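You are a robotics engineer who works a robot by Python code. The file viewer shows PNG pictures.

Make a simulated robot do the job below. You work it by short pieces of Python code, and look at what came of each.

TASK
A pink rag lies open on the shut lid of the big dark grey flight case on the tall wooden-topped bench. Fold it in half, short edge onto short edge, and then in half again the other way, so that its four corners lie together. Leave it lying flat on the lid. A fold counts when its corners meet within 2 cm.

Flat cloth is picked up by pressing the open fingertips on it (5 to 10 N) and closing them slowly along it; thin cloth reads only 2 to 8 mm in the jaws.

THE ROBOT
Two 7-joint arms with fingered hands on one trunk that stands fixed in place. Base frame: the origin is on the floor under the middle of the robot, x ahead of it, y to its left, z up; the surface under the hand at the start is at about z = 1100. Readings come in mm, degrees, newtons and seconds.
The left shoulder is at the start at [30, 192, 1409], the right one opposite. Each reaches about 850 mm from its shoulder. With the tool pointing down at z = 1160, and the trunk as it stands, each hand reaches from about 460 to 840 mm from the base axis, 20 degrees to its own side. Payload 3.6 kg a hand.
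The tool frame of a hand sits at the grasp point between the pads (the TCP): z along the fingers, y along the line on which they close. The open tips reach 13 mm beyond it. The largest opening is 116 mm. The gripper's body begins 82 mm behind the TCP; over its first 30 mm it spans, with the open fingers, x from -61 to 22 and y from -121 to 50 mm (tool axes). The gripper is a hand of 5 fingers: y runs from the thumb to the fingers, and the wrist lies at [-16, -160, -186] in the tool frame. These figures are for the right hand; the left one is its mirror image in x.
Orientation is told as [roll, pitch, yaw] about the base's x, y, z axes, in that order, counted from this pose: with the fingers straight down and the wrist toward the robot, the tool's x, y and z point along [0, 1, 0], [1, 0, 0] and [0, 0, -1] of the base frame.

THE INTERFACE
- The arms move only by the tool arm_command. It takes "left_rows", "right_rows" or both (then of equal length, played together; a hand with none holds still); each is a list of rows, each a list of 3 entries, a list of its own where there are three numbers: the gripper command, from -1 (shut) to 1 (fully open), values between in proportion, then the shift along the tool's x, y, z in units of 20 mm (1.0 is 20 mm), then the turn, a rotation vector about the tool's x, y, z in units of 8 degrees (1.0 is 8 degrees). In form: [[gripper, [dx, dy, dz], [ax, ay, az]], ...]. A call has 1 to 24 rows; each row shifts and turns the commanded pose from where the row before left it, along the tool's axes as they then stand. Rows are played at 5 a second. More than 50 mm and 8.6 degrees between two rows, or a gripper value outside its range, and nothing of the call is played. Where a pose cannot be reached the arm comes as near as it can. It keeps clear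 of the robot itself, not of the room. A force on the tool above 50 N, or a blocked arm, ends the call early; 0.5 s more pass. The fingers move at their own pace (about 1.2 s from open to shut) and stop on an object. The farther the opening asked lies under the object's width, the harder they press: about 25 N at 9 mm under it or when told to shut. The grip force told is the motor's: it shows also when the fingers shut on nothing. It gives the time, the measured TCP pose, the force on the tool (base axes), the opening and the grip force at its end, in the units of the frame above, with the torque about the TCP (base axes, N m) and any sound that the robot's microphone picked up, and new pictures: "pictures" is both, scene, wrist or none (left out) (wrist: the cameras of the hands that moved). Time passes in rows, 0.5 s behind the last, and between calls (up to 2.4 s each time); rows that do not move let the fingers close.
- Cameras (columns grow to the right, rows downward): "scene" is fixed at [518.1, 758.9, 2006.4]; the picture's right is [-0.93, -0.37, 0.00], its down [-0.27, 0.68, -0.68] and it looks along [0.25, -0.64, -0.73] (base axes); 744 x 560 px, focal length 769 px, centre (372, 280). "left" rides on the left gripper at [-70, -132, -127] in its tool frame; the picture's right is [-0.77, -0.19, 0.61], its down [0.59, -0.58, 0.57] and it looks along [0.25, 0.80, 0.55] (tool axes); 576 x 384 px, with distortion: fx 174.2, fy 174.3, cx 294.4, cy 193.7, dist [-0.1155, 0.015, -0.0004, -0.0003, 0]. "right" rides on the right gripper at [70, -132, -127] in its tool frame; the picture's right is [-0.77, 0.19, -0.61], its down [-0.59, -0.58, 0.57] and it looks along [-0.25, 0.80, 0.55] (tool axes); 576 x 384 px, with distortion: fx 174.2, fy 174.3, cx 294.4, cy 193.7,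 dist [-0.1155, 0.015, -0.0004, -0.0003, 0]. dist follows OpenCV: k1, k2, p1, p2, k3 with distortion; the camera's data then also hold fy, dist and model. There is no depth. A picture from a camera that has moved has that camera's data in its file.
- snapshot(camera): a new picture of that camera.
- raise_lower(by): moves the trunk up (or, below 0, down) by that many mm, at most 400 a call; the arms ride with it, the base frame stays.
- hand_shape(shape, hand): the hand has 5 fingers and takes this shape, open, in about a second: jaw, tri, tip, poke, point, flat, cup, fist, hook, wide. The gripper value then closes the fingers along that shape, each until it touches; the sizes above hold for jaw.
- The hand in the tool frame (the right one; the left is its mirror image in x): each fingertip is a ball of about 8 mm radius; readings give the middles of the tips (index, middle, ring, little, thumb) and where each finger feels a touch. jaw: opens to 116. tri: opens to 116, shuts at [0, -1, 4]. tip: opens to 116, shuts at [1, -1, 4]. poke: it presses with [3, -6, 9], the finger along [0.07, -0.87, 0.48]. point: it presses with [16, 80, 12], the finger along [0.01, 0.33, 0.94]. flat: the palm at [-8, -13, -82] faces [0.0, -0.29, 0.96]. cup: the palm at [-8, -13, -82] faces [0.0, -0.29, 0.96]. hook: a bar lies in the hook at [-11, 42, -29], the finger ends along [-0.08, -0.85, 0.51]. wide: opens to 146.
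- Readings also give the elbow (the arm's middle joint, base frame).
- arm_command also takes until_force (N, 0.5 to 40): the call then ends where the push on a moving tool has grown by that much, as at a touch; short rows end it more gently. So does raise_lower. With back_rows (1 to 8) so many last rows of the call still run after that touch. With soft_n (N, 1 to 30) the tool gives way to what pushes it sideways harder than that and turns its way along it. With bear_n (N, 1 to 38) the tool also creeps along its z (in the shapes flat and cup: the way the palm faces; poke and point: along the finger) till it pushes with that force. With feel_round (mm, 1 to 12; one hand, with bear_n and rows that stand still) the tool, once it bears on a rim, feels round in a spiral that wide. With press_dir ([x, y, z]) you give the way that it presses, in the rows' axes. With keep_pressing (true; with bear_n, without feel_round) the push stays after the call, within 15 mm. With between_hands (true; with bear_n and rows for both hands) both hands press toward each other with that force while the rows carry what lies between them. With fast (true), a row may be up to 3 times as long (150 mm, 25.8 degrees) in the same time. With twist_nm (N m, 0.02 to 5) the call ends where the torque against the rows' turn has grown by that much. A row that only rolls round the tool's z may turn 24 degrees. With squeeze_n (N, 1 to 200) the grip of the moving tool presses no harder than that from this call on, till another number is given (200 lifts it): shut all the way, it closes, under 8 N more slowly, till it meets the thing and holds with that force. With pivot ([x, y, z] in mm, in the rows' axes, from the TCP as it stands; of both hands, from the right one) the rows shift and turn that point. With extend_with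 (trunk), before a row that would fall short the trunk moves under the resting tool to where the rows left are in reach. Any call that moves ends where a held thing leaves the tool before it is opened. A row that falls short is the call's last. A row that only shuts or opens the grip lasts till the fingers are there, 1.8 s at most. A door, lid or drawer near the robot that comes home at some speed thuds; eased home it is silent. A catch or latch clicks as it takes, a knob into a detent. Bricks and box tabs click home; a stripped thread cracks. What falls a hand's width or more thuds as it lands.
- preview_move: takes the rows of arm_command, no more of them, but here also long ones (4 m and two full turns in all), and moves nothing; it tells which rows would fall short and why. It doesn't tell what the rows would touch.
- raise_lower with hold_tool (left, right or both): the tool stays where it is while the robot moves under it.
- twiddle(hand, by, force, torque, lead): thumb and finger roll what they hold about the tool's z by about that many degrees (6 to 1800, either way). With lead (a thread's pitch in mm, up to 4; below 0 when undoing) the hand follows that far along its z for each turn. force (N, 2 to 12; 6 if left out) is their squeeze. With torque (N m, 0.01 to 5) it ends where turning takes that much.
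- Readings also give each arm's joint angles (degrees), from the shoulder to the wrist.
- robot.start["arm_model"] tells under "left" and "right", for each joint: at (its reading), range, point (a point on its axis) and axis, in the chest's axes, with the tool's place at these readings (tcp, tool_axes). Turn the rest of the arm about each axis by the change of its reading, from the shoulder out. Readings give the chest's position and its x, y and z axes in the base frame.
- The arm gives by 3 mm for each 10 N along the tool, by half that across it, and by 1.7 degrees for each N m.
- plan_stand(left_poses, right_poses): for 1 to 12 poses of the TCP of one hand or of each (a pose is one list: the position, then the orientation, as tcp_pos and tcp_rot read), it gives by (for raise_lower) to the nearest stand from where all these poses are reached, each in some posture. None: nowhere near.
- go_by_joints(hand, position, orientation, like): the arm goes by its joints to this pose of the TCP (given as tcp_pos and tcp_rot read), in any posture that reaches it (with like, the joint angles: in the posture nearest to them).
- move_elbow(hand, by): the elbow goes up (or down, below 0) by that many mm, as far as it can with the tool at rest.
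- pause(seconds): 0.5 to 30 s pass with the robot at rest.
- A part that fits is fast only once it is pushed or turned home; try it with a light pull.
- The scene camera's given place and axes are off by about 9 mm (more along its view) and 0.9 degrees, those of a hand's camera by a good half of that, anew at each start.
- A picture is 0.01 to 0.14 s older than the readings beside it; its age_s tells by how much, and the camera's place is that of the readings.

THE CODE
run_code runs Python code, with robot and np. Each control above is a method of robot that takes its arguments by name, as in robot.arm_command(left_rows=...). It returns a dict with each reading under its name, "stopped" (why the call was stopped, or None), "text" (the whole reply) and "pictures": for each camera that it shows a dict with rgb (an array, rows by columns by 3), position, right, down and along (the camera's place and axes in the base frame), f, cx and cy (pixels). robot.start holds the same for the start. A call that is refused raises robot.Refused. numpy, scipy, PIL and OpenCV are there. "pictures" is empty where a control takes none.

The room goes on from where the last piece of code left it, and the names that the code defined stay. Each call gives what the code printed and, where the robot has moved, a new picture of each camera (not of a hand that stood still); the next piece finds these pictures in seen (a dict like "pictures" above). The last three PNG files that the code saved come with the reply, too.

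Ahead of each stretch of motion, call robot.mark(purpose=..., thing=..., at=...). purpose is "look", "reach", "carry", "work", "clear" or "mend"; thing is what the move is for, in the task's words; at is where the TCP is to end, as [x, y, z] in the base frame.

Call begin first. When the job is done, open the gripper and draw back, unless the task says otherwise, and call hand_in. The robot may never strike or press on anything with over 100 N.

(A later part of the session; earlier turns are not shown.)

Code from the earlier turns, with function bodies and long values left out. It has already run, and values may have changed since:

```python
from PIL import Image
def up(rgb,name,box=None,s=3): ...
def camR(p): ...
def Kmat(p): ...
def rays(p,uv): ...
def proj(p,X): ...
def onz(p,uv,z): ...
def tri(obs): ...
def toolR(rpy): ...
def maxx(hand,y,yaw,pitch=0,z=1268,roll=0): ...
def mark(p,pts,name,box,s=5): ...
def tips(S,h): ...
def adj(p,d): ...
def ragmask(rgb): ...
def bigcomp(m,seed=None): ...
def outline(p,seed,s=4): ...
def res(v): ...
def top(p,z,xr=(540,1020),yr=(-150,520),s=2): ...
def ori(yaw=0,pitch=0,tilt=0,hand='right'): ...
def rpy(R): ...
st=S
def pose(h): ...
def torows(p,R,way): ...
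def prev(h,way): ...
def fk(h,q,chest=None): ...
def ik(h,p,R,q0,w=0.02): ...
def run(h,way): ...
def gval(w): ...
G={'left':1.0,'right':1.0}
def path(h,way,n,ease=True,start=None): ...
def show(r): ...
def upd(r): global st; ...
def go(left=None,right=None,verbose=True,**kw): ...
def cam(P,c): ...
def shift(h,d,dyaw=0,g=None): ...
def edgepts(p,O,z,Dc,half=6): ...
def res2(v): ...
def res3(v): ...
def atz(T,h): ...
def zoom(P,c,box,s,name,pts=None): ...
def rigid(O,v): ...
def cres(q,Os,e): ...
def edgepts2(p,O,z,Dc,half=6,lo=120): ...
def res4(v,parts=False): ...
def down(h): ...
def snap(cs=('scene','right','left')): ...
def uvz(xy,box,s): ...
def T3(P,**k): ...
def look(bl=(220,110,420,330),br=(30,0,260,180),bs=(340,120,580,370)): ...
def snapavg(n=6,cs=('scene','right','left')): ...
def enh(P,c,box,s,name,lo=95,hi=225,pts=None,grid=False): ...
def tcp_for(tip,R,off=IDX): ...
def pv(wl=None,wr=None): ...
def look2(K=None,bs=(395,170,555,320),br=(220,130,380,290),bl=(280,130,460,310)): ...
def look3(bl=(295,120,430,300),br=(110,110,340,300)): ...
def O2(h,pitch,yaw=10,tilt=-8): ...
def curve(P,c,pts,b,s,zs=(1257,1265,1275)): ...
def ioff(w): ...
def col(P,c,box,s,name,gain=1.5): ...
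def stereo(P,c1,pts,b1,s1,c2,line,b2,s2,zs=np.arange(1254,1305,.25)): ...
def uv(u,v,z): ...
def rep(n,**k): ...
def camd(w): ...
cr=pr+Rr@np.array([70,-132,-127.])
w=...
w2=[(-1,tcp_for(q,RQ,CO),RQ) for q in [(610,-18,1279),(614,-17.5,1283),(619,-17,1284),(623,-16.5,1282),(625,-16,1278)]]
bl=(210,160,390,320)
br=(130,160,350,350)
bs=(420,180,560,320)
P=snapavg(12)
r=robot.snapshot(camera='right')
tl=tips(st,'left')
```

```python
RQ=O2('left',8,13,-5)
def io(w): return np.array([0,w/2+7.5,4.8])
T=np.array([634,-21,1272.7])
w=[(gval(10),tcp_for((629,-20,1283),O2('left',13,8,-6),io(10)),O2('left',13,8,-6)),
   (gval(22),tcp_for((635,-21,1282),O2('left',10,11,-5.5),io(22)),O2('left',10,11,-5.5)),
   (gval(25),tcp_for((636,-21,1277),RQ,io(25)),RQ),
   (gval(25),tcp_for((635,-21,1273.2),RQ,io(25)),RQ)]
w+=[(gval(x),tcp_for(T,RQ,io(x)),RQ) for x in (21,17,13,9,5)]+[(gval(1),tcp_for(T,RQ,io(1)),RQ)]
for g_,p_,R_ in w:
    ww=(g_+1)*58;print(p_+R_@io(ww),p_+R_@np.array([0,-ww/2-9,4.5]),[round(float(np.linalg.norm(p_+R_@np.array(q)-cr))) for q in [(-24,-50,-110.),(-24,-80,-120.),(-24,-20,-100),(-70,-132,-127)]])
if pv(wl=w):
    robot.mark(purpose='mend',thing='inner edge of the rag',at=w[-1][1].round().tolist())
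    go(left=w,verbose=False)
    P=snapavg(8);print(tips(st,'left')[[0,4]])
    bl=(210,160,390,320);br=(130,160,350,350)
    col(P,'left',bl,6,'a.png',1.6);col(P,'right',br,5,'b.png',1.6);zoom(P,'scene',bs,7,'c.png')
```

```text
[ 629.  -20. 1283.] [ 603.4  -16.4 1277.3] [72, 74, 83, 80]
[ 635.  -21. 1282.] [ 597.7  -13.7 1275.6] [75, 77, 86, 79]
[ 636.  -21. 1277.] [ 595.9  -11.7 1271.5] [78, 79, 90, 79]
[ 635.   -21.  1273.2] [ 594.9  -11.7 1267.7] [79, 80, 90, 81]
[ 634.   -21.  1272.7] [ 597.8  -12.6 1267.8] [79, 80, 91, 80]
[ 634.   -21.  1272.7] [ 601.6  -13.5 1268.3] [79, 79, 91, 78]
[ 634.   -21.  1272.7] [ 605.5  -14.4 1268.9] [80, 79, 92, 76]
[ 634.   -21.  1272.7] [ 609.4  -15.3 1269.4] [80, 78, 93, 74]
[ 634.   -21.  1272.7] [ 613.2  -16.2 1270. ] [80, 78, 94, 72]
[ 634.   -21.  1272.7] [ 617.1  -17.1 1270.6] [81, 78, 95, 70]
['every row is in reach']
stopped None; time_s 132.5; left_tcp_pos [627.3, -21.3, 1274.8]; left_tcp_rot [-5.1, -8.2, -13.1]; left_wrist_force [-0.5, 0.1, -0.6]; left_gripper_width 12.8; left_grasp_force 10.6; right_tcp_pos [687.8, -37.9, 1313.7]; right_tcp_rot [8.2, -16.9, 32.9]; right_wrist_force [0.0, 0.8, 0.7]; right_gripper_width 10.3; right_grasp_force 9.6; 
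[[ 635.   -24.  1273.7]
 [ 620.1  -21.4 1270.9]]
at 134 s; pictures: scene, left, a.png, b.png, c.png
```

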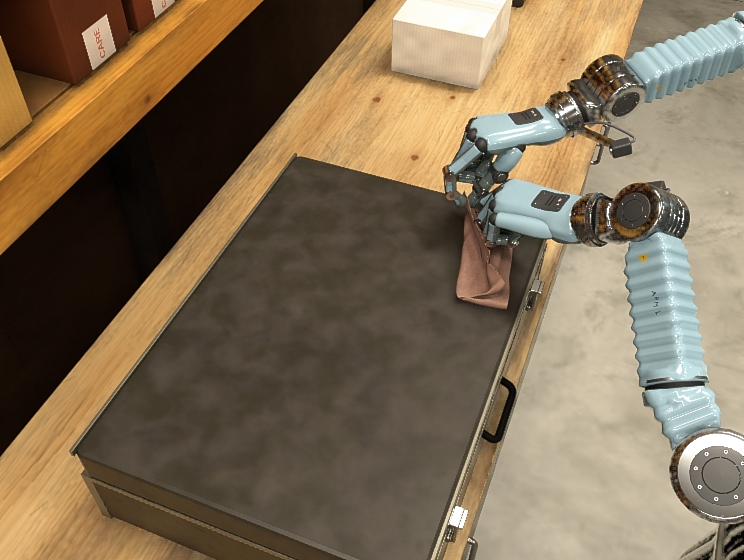

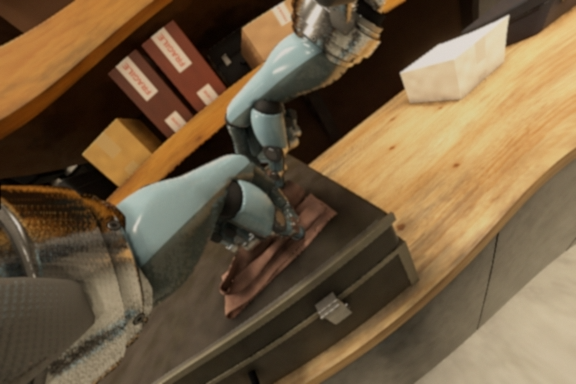

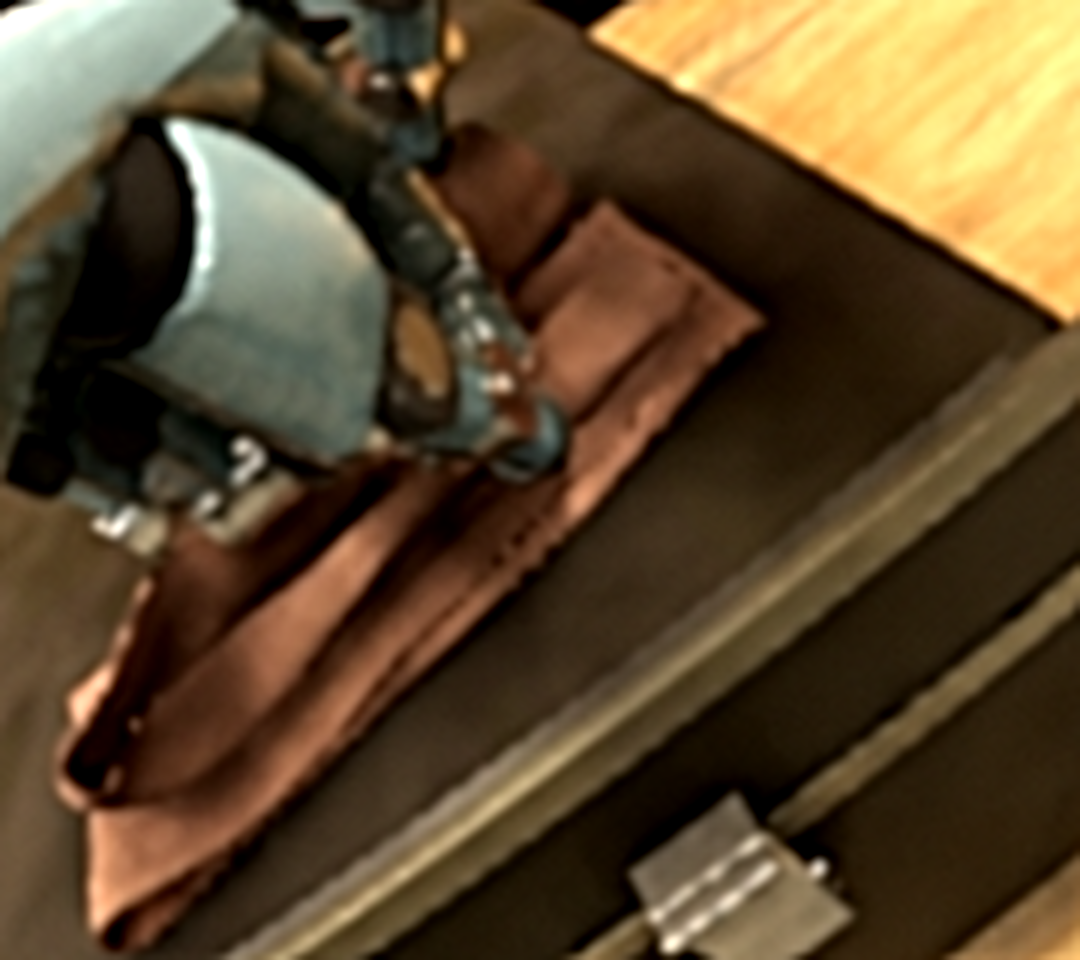

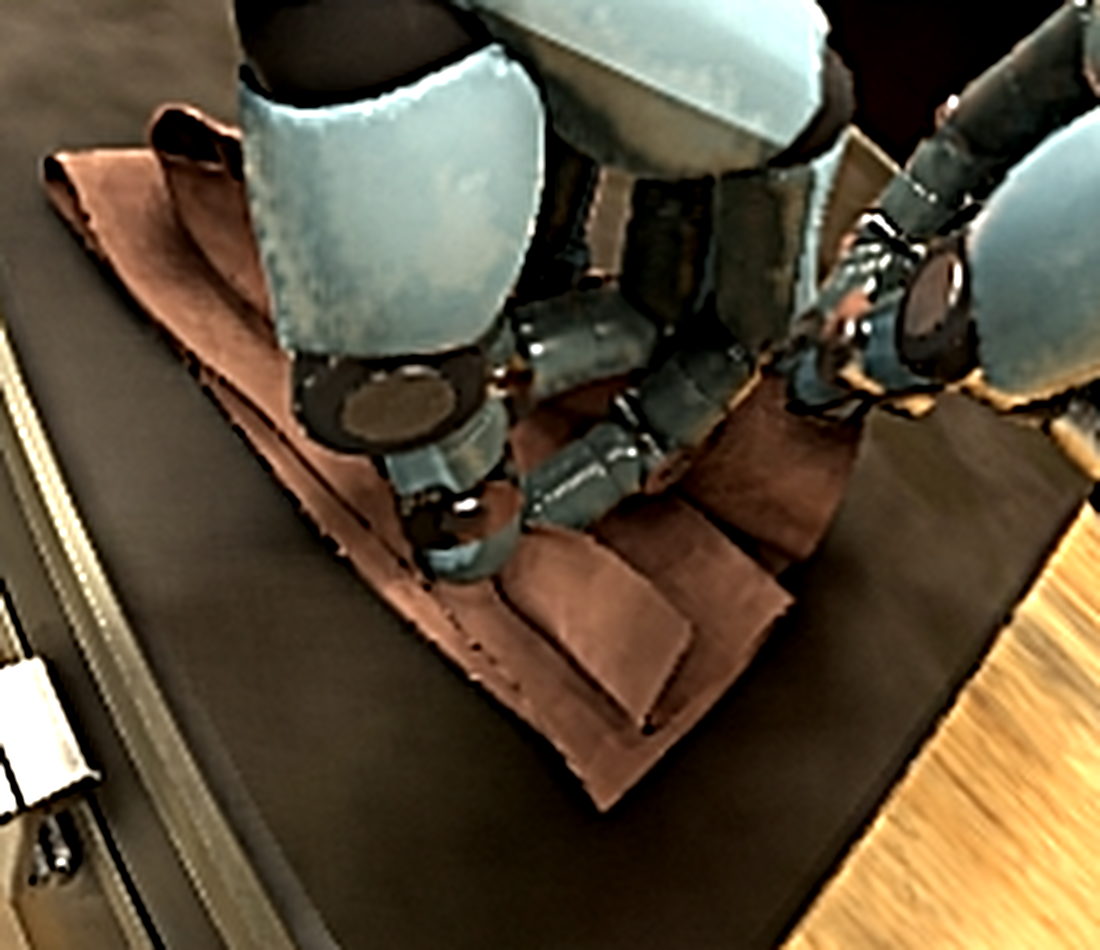

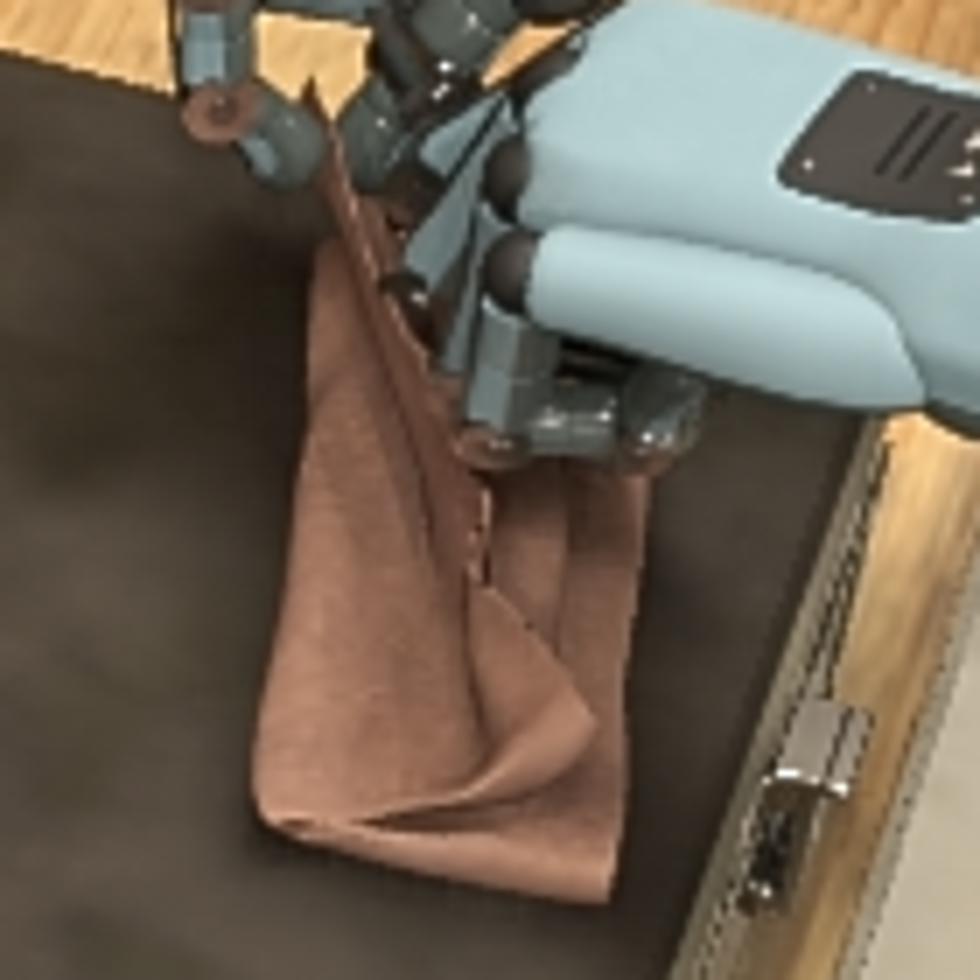

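```python
P=snapavg(12)
rep('inner corner',left=((635,238),bl,6),right=((693,632),br,5))
rep('crease end',left=((700,282),bl,6),right=((645,725),br,5))
rep('near corner',left=((767,320),bl,6),right=((605,812),br,5))
rep('inner fold',left=((607,200),bl,6),right=((793,600),br,5))
rep('near L',left=((115,950),bl,6),right=((45,165),br,5),scene=((608,900),bs,7))
rep('top L',left=((75,800),bl,6),right=((150,135),br,5),scene=((595,725),bs,7))
curve(P,'right',[(165,190),(200,255),(260,315),(500,590),(570,660),(645,725)],br,5,zs=(1262,1266,1270))
curve(P,'right',[(110,275),(200,390),(300,505),(400,610),(500,700),(605,812)],br,5,zs=(1257,1260))
col(P,'right',(205,230,305,330),10,'a.png',1.7);col(P,'left',(275,180,355,250),12,'b.png',1.9)
```

```text
inner corner [ 634.7  -60.4 1281.9] 2.3 u,v 589.2 -243.1
crease end [ 626.4  -65.3 1269.5] 1.4 u,v 579.7 -245.3
near corner [ 619.2  -70.8 1257.5] 1.4 u,v 571.3 -248.5
inner fold [ 672.7  -64.7 1269.7] 0.9 u,v 624.2 -258.3
near L [ 588.3   93.5 1260.4] 1.5 u,v 589.7 -82.4
top L [ 598.3   75.1 1284.9] 0.6 u,v 593.9 -103.0
right (165, 190) [array([ 609.4,   84.3, 1262. ]), array([ 607.1,   79.6, 1266. ]), array([ 604.7,   74.9, 1270. ])]
right (200, 255) [array([ 609.4,   63.1, 1262. ]), array([ 607.1,   59. , 1266. ]), array([ 604.7,   54.9, 1270. ])]
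right (260, 315) [array([ 614.4,   44.2, 1262. ]), array([ 611.9,   40.6, 1266. ]), array([ 609.4,   37.1, 1270. ])]
right (500, 590) [array([ 625.4,  -29.6, 1262. ]), array([ 622.6,  -31. , 1266. ]), array([ 619.8,  -32.4, 1270. ])]
right (570, 660) [array([ 628.6,  -46.9, 1262. ]), array([ 625.7,  -47.8, 1266. ]), array([ 622.8,  -48.7, 1270. ])]
right (645, 725) [array([ 632.8,  -63.6, 1262. ]), array([ 629.7,  -64. , 1266. ]), array([ 626.7,  -64.4, 1270. ])]
right (110, 275) [array([ 593.6,   65. , 1257. ]), array([ 592.2,   62. , 1260. ])]
right (200, 390) [array([ 599.3,   32.5, 1257. ]), array([ 597.8,   30.2, 1260. ])]
right (300, 505) [array([ 605.1,    2.7, 1257. ]), array([ 603.5,    1. , 1260. ])]
right (400, 610) [array([ 610.6,  -23. , 1257. ]), array([ 608.9,  -24.1, 1260. ])]
right (500, 700) [array([ 616.6,  -45.1, 1257. ]), array([ 614.7,  -45.8, 1260. ])]
right (605, 812) [array([ 620.2,  -69.9, 1257. ]), array([ 618.2,  -70.1, 1260. ])]
at 134 s; pictures: a.png, b.png
```

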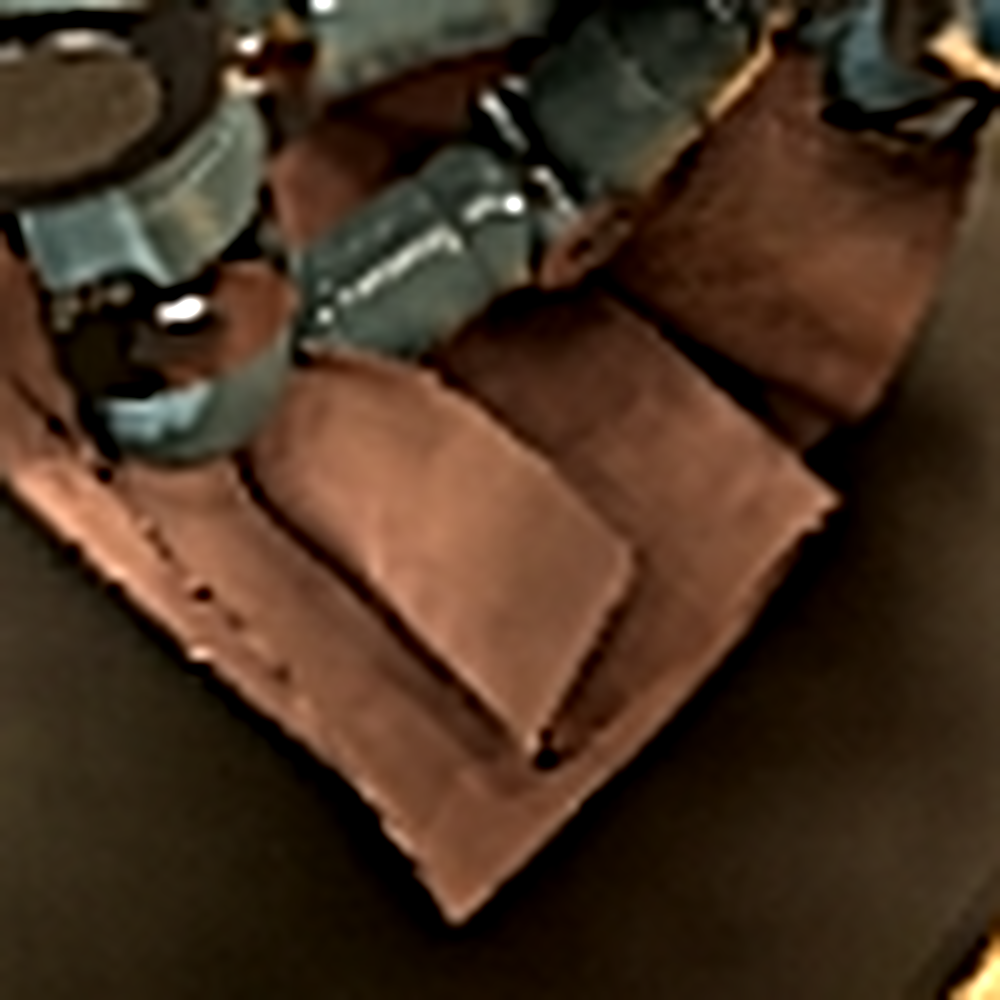

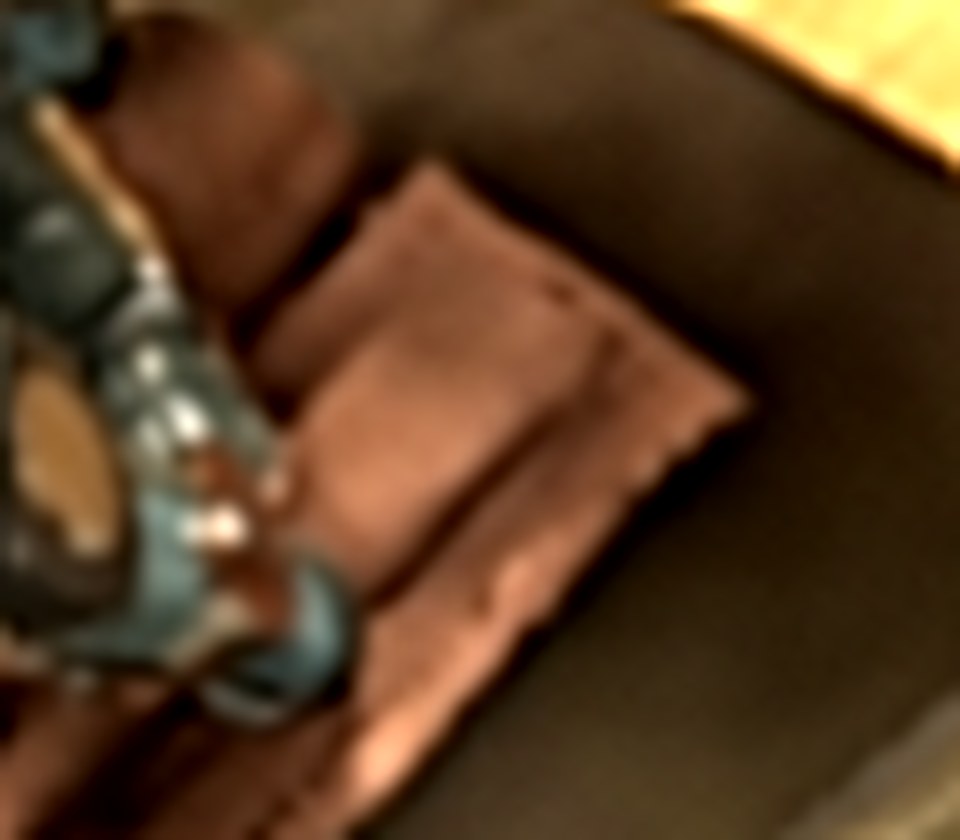

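```python
p,R=pose('left')
def Lp(wd,q,pitch,yaw=15): 
    R_=O2('left',pitch,yaw,-4.5);return (gval(wd),tcp_for(q,R_,io(wd)),R_)
wl=[(G['left'],p+[2.5,.7,.3],R),(G['left'],p+[5.5,1.5,.5],R),
    Lp(14,(640,-22,1275),8,13),Lp(26,(638,-23,1278),5,14),Lp(36,(632,-25,1278),2,16),Lp(42,(626,-28,1276),0,18),
    Lp(44,(622,-31,1272.5),0,18),Lp(44,(619,-30,1270.3),0,18),Lp(44,(616.5,-20,1271.3),0,18),Lp(44,(613.5,-7,1271.5),0,17),Lp(44,(610.5,7,1271.5),0,16),
    Lp(44,(607.5,21,1272),0),Lp(44,(604.5,34,1272.5),0),Lp(44,(598,42,1277),0),Lp(44,(590,47,1288),0)]
pr,Rr=pose('right')
wr=[(-1,pr,Rr)]*9+[(-1,pr+np.array([-10,0,-1])*k/6,Rr) for k in range(1,7)]
for g_,p_,R_ in wl:
    ww=(g_+1)*58;print(p_+R_@io(ww),p_+R_@np.array([0,-ww/2-9,4.5]),[round(float(np.linalg.norm(p_+R_@np.array(q)-cr))) for q in [(-24,-50,-110.),(-24,-80,-120.),(-24,-20,-100),(-70,-132,-127)]])
if pv(wl,wr):
    robot.mark(purpose='mend',thing='inner edge of the rag',at=wl[-1][1].round().tolist())
    go(left=wl,right=wr,verbose=False)
    P=snapavg(8);print(tips(st,'left')[[0,4]],tips(st,'right')[[0,4]])
    bl=(240,110,420,270);br=(130,160,350,350)
    col(P,'left',bl,6,'a.png',1.6);col(P,'right',br,5,'b.png',1.6);zoom(P,'scene',bs,7,'c.png')
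```

```text
[ 638.1  -23.  1271.5] [ 621.2  -19.  1269.3] [82, 77, 97, 67]
[ 641.1  -22.2 1271.7] [ 624.2  -18.2 1269.5] [84, 78, 100, 65]
[ 640.  -22. 1275.] [ 610.5  -15.2 1271.1] [80, 77, 94, 70]
[ 638.  -23. 1278.] [ 596.9  -12.7 1274.6] [78, 76, 91, 71]
[ 632.  -25. 1278.] [ 581.6  -10.5 1276.5] [75, 77, 86, 78]
[ 626.  -28. 1276.] [ 570.4   -9.9 1276.3] [73, 77, 82, 83]
[ 622.   -31.  1272.5] [ 564.5  -12.3 1272.8] [69, 75, 78, 85]
[ 619.   -30.  1270.3] [ 561.5  -11.3 1270.6] [70, 76, 77, 88]
[ 616.5  -20.  1271.3] [ 559.    -1.3 1271.6] [79, 86, 83, 96]
[ 613.5   -7.  1271.5] [ 555.7   10.7 1271.8] [89, 98, 91, 105]
[ 610.5    7.  1271.5] [ 552.4   23.7 1271.8] [101, 110, 102, 114]
[ 607.5   21.  1272. ] [ 549.1   36.7 1272.3] [113, 123, 112, 124]
[ 604.5   34.  1272.5] [ 546.1   49.7 1272.8] [126, 136, 123, 136]
[ 598.   42. 1277.] [ 539.6   57.7 1277.3] [134, 145, 129, 146]
[ 590.   47. 1288.] [ 531.6   62.7 1288.3] [138, 152, 131, 156]
['every row is in reach']
stopped None; time_s 137.5; left_tcp_pos [561.9, 57.3, 1294.8]; left_tcp_rot [-4.3, 0.0, -14.9]; left_wrist_force [0.4, -0.4, 0.3]; left_gripper_width 44.3; left_grasp_force 0.1; right_tcp_pos [676.9, -37.3, 1311.7]; right_tcp_rot [8.1, -16.9, 32.9]; right_wrist_force [0.1, -0.4, 0.2]; right_gripper_width 10.3; right_grasp_force 10.1; 
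[[ 589.1   50.6 1290.2]
 [ 532.3   64.5 1289.2]] [[ 682.   -31.3 1310.2]
 [ 669.   -38.8 1307. ]]
at 138 s; pictures: scene, right, left, a.png, b.png, c.png
```

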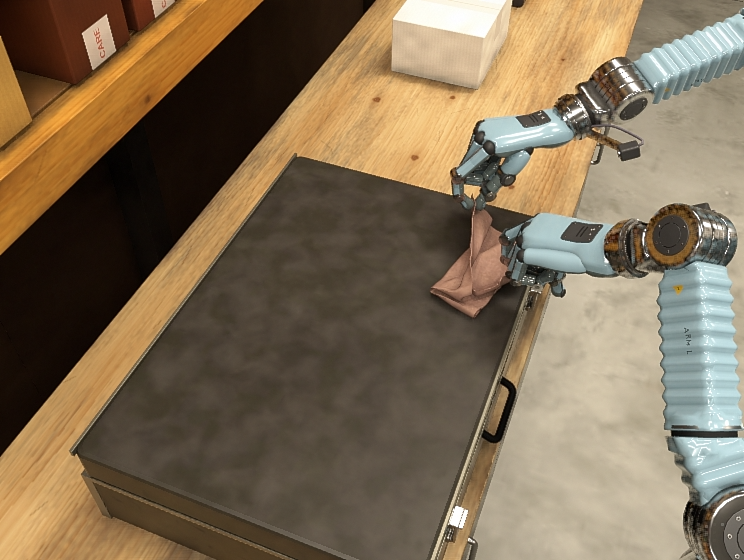

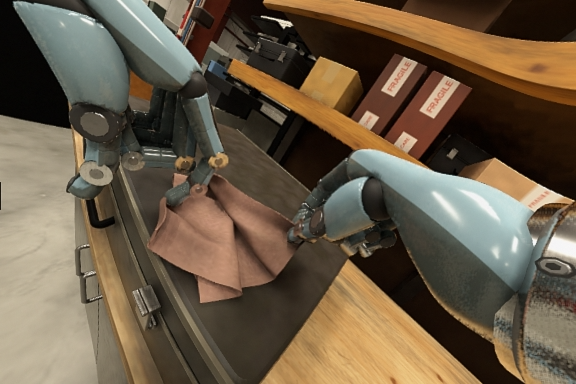

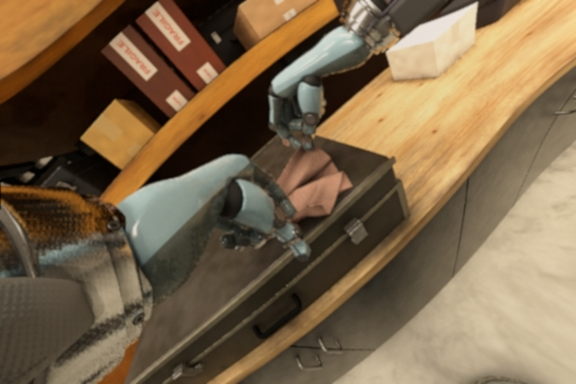

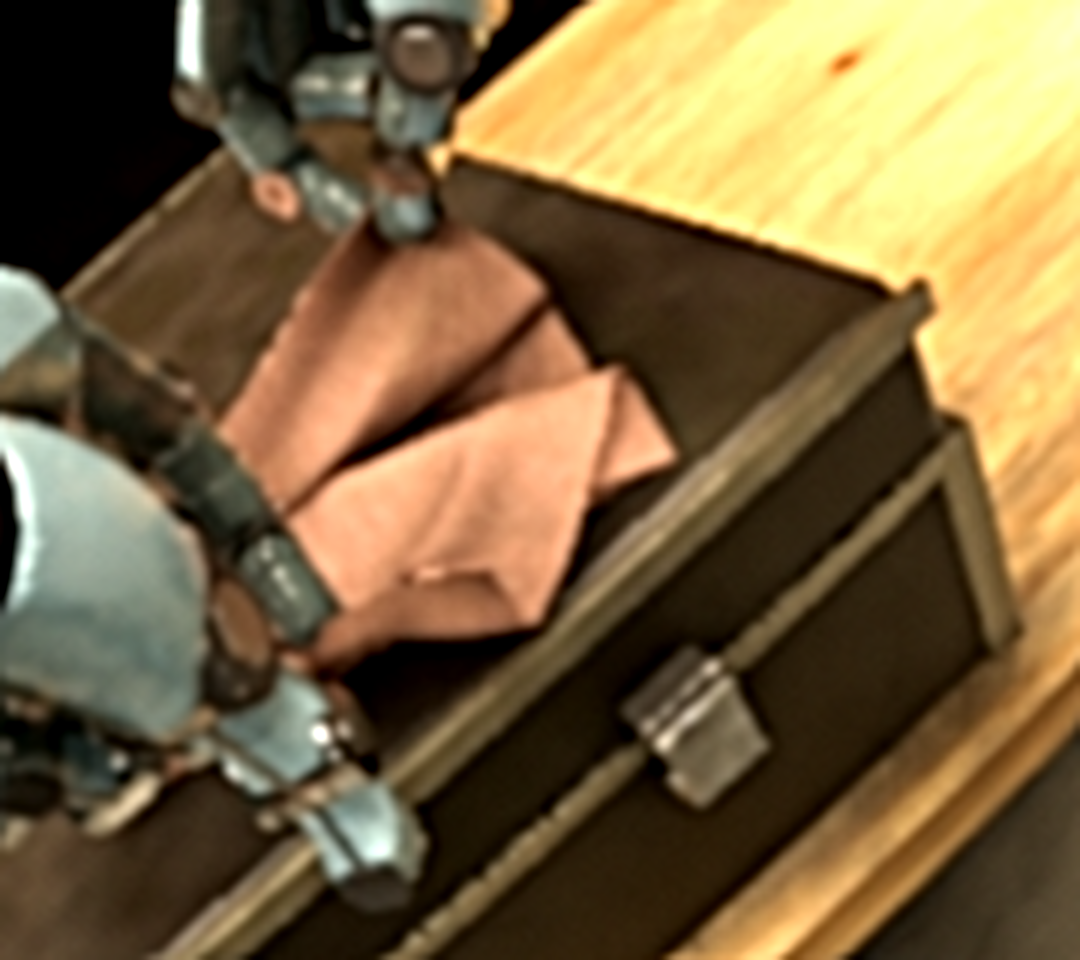

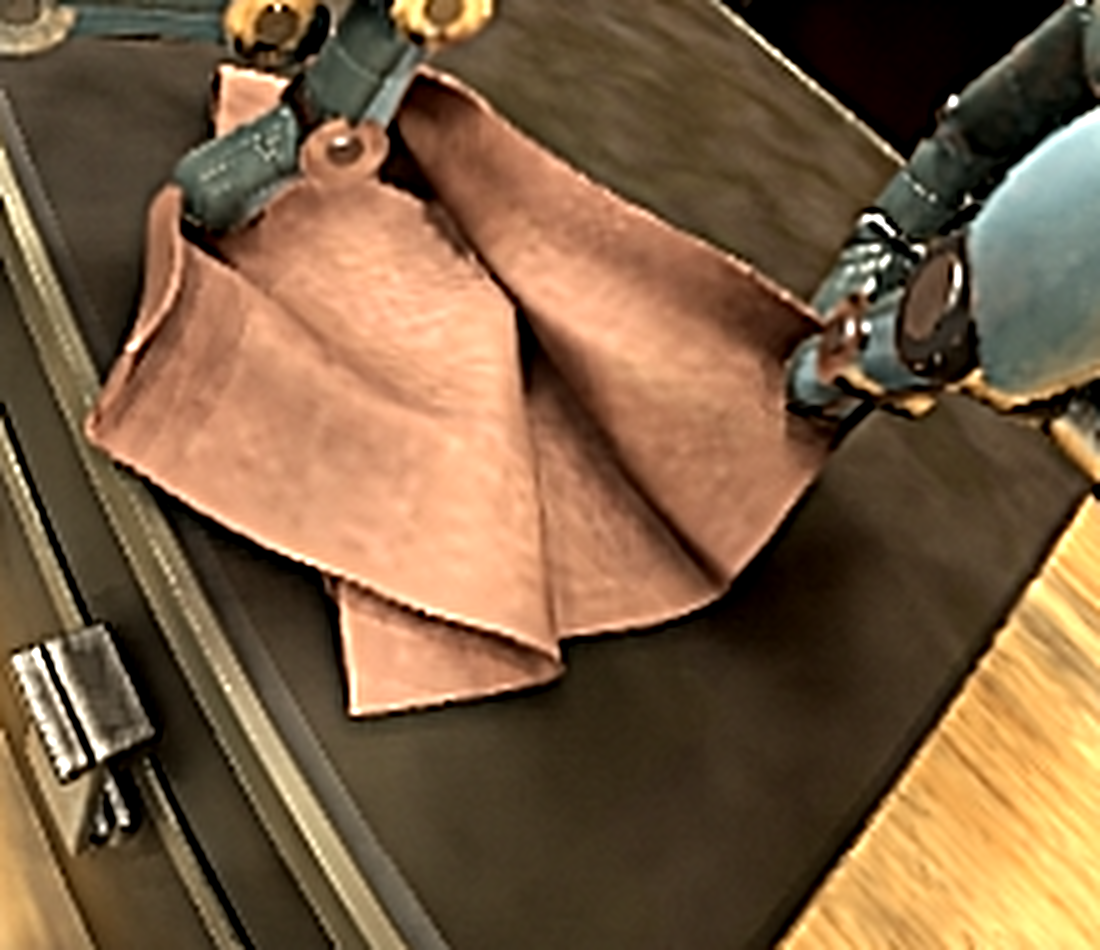

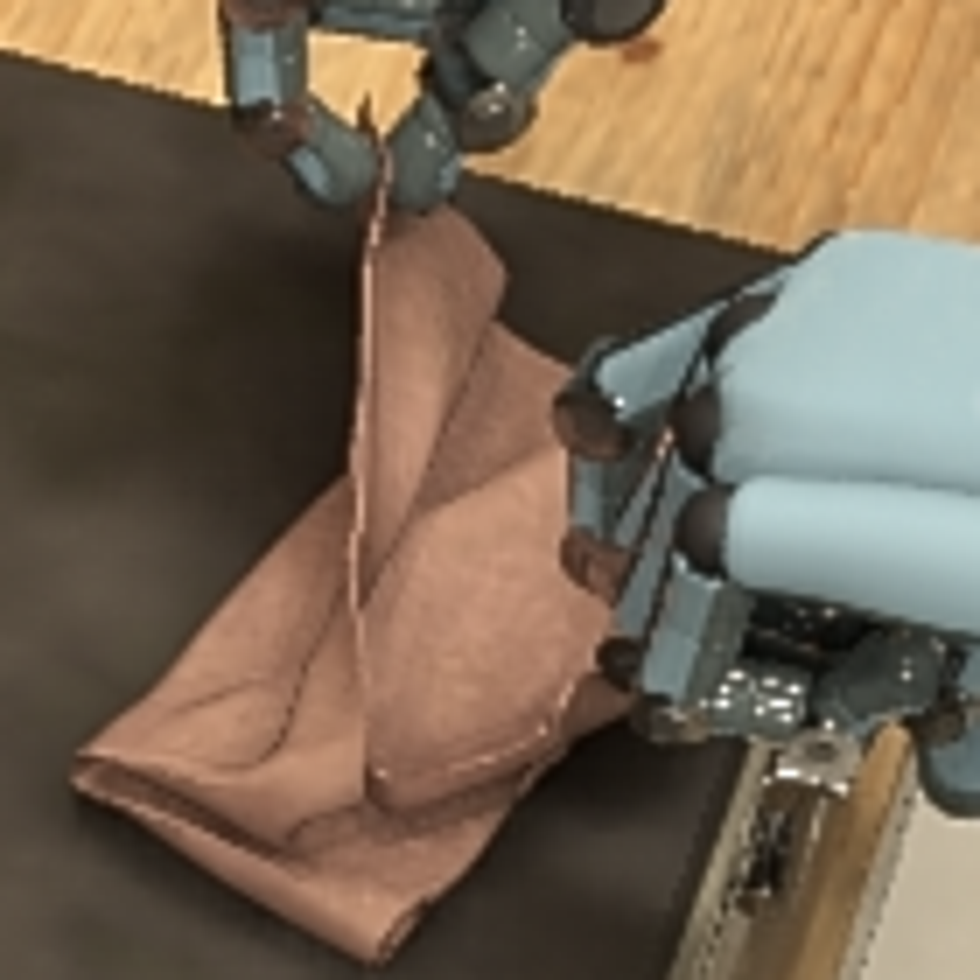

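```python
P=snapavg(12)
rep('inner far corner',left=((540,625),bl,6),right=((90,432),br,5))
rep('inner fold R',left=((615,368),bl,6),right=((560,662),br,5))
rep('near corner R',left=((678,458),bl,6),right=((352,715),br,5))
rep('outer bend',left=((548,292),bl,6),right=((725,587),br,5),scene=((505,275),bs,7))
rep('top L corner',right=((420,68),br,5),scene=((372,795),bs,7))
rep('near L',right=((220,68),br,5),scene=((385,960),bs,7))
curve(P,'scene',[(75,778),(378,965),(425,905),(500,810),(630,705),(200,650),(345,485),(545,730),(580,675),(285,850),(250,768)],bs,7,zs=(1257,1262,1270,1280))
col(P,'scene',(425,215,525,325),9,'a.png',1.4);col(P,'right',(140,165,300,310),7,'b.png',1.5)
im=top(cam(P,'scene'),1260,(550,750),(-100,170),4);Image.fromarray(im).save('c.png')
```

```text
inner far corner [ 561.    13.4 1271.4] 1.6 u,v 540.3 -151.0
inner fold R [ 613.4  -48.7 1262.8] 0.1 u,v 572.2 -225.7
near corner R [ 581.4  -38.2 1257.9] 1.1 u,v 544.7 -206.3
outer bend [ 649.6  -56.4 1268.9] 1.2 u,v 604.6 -243.6
top L corner [ 644.6   96.  1284. ] 11.7 u,v 644.2 -96.5
near L [ 623.2  126.3 1263.5] 1.8 u,v 632.7 -61.2
scene (75, 778) [array([ 690.8,  100.1, 1257. ]), array([ 689.7,  104.6, 1262. ]), array([ 687.8,  111.6, 1270. ]), array([ 685.4,  120.5, 1280. ])]
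scene (378, 965) [array([ 623. ,  123.6, 1257. ]), array([ 622.3,  127.9, 1262. ]), array([ 621.1,  134.7, 1270. ]), array([ 619.6,  143.3, 1280. ])]
scene (425, 905) [array([ 619.,  106., 1257.]), array([ 618.3,  110.4, 1262. ]), array([ 617.2,  117.4, 1270. ]), array([ 615.8,  126.1, 1280. ])]
scene (500, 810) [array([ 612.4,   77.2, 1257. ]), array([ 611.7,   81.8, 1262. ]), array([ 610.7,   89.1, 1270. ]), array([ 609.4,   98.3, 1280. ])]
scene (630, 705) [array([ 596.3,   40.9, 1257. ]), array([ 595.7,   45.7, 1262. ]), array([ 594.8,   53.4, 1270. ]), array([ 593.7,   63. , 1280. ])]
scene (200, 650) [array([ 678.9,   58.5, 1257. ]), array([ 677.8,   63.2, 1262. ]), array([ 676.1,   70.7, 1270. ]), array([ 673.9,   80.1, 1280. ])]
scene (345, 485) [array([ 665.8,    3.1, 1257. ]), array([ 664.8,    8.2, 1262. ]), array([ 663.2,   16.2, 1270. ]), array([ 661.2,   26.4, 1280. ])]
scene (545, 730) [array([ 610. ,   53.7, 1257. ]), array([ 609.3,   58.4, 1262. ]), array([ 608.3,   65.9, 1270. ]), array([ 607. ,   75.4, 1280. ])]
scene (580, 675) [array([ 607.5,   36.7, 1257. ]), array([ 606.9,   41.6, 1262. ]), array([ 605.9,   49.3, 1270. ]), array([ 604.6,   59. , 1280. ])]
scene (285, 850) [array([ 647.7,  102.6, 1257. ]), array([ 646.8,  107.1, 1262. ]), array([ 645.4,  114.1, 1270. ]), array([ 643.6,  122.9, 1280. ])]
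scene (250, 768) [array([ 660.3,   84.9, 1257. ]), array([ 659.3,   89.4, 1262. ]), array([ 657.7,   96.7, 1270. ]), array([ 655.8,  105.7, 1280. ])]
at 138 s; pictures: a.png, b.png, c.png
```

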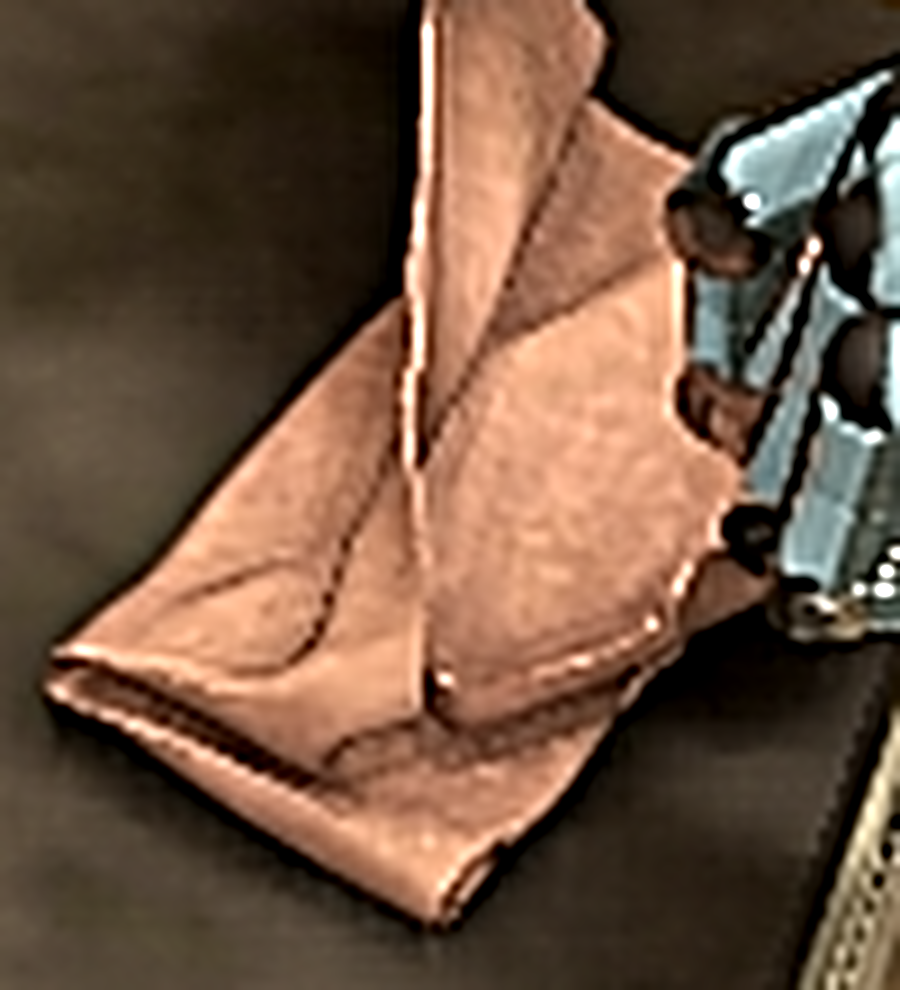

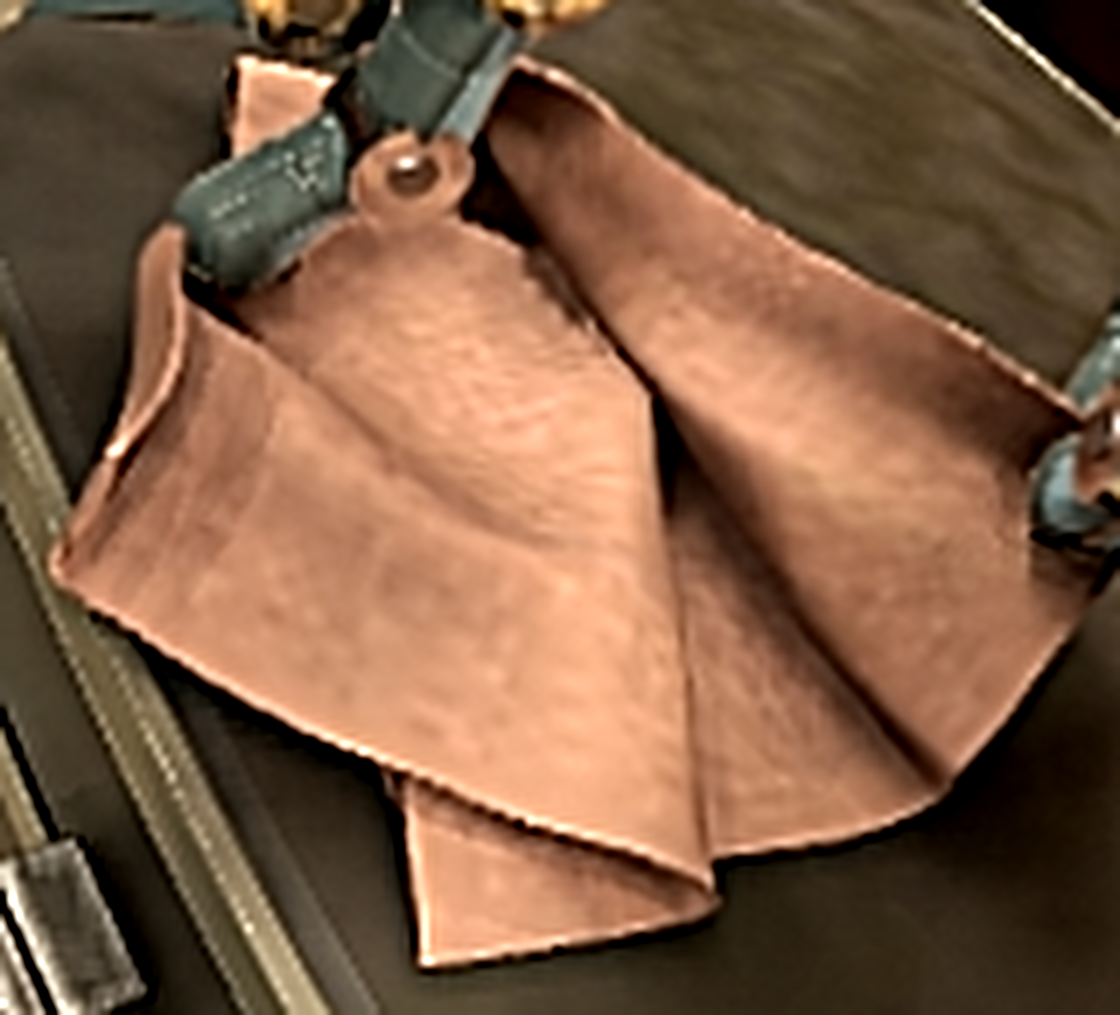

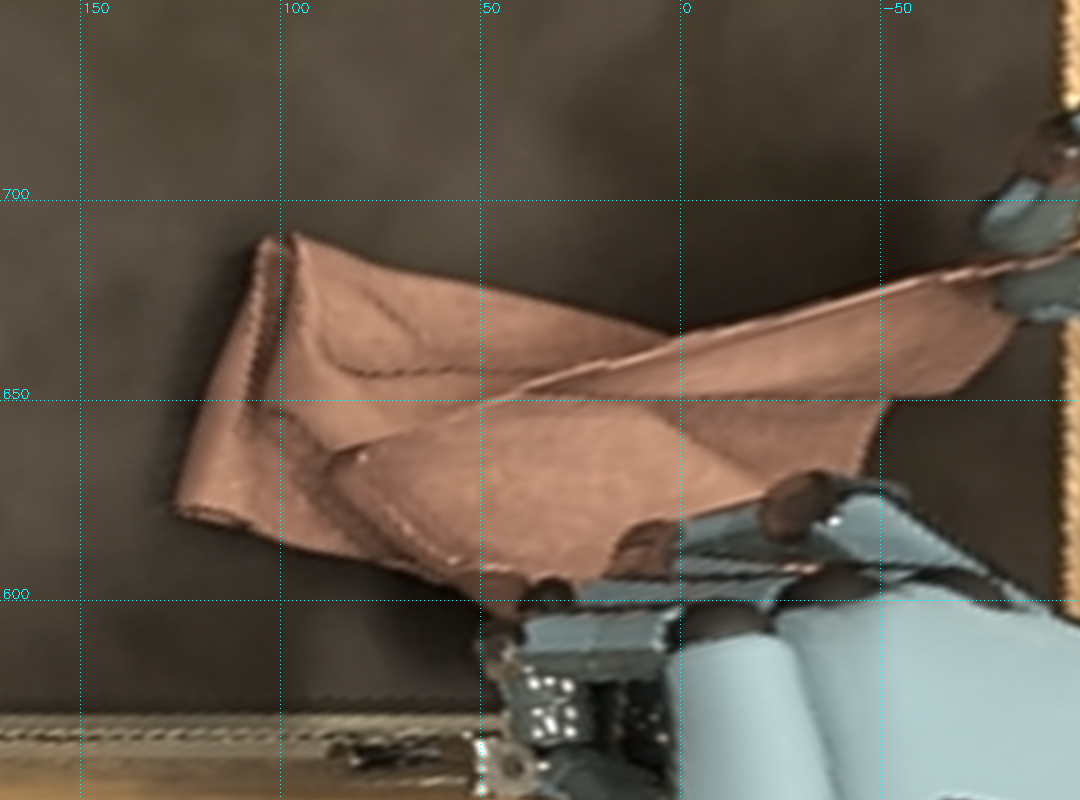

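```python
b7=(140,165,300,310)
rep('c1 corner',left=((495,575),bl,6),right=((120,450),b7,7))
rep('c1 corner',left=((495,575),bl,6),right=((60,560),b7,7))
rep('c1 edge',left=((412,580),bl,6),right=((120,450),b7,7))
rep('c1 edge',left=((412,580),bl,6),right=((180,310),b7,7))
rep('index',left=((298,600),bl,6),right=((232,232),b7,7))
print(cam(P,'right')['position'],cam(P,'left')['position'])
col(P,'left',(280,180,345,232),16,'a.png',1.5);col(P,'right',(140,185,200,262),13,'b.png',1.5)
```

```text
c1 corner [ 564.7   14.  1287.6] 2.2 u,v 543.9 -151.5
c1 corner [ 562.3   11.1 1282.6] 5.2 u,v 540.8 -153.6
c1 edge [ 572.4   23.3 1285.6] 6.6 u,v 554.0 -144.9
c1 edge [ 573.6   26.7 1294. ] 2.3 u,v 556.1 -142.0
index [ 589.4   46.  1292.5] 1.9 u,v 577.0 -128.1
[ 516.1  -79.6 1398.3] [ 413.1   29.2 1431.1]
at 138 s; pictures: a.png, b.png
```

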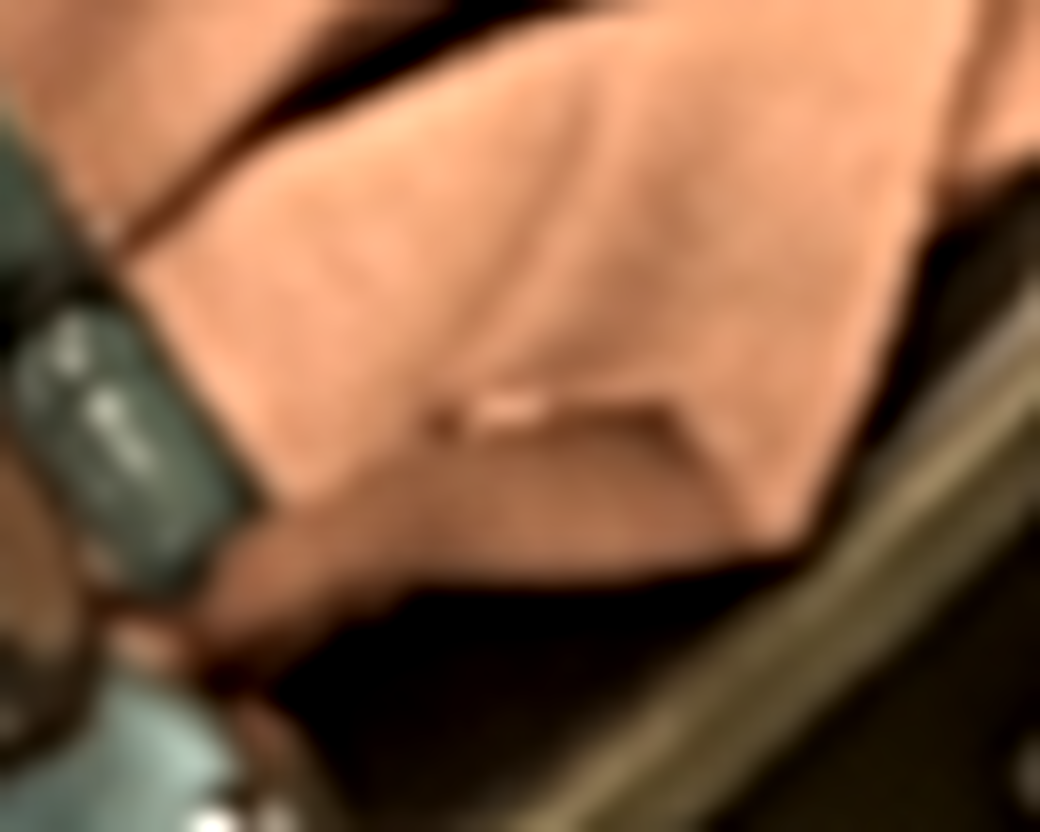

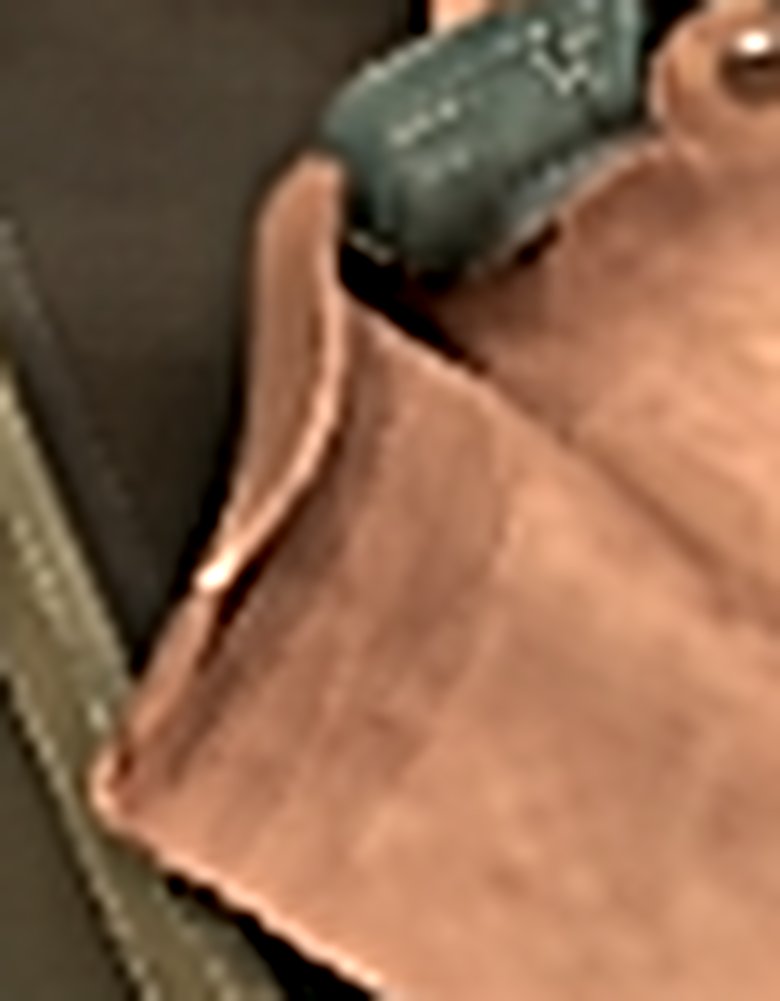

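```python
RQ=O2('left',5,28,-5)
wl=path('left',[(gval(38),tcp_for((594,40,1294),O2('left',2,19,-4.5),io(38)),O2('left',2,19,-4.5)),(gval(28),tcp_for((590,20,1288),RQ,io(28)),RQ),(gval(26),tcp_for((587,18,1281.5),RQ,io(26)),RQ)],5)
for g_,p_,R_ in wl:
    ww=(g_+1)*58;print(p_+R_@io(ww),p_+R_@np.array([0,-ww/2-9,4.5]))
if pv(wl):
    robot.mark(purpose='mend',thing='inner corner of the rag',at=wl[-1][1].round().tolist())
    go(left=wl,verbose=False)
    P=snapavg(8);print(tips(st,'left')[[0,4]])
    bl=(240,140,380,270);br=(110,160,330,350)
    col(P,'left',bl,7,'a.png',1.5);col(P,'right',br,5,'b.png',1.5);zoom(P,'scene',(420,190,560,330),7,'c.png')
```

```text
[ 593.1   44.6 1292.7] [ 538.2   61.4 1292. ]
[ 593.7   37.4 1294.1] [ 543.8   55.8 1292.1]
[ 592.4   29.3 1292.8] [ 547.4   49.1 1290. ]
[ 590.6   22.1 1289.5] [ 550.1   42.8 1286.1]
[ 587.    18.  1281.5] [ 549.6   37.9 1278.1]
['every row is in reach']
stopped None; time_s 139.1; left_tcp_pos [568.3, 28.0, 1284.7]; left_tcp_rot [-5.1, -4.7, -28.1]; left_wrist_force [-0.3, -0.3, 0.4]; left_gripper_width 23.9; left_grasp_force 0.1; right_tcp_pos [677.1, -37.3, 1311.4]; right_tcp_rot [8.2, -16.9, 32.9]; right_wrist_force [1.0, 1.5, -0.8]; right_gripper_width 10.3; right_grasp_force 10.0; 
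[[ 584.5   17.9 1282.4]
 [ 548.5   35.8 1279.8]]
at 139 s; pictures: scene, left, a.png, b.png, c.png
```

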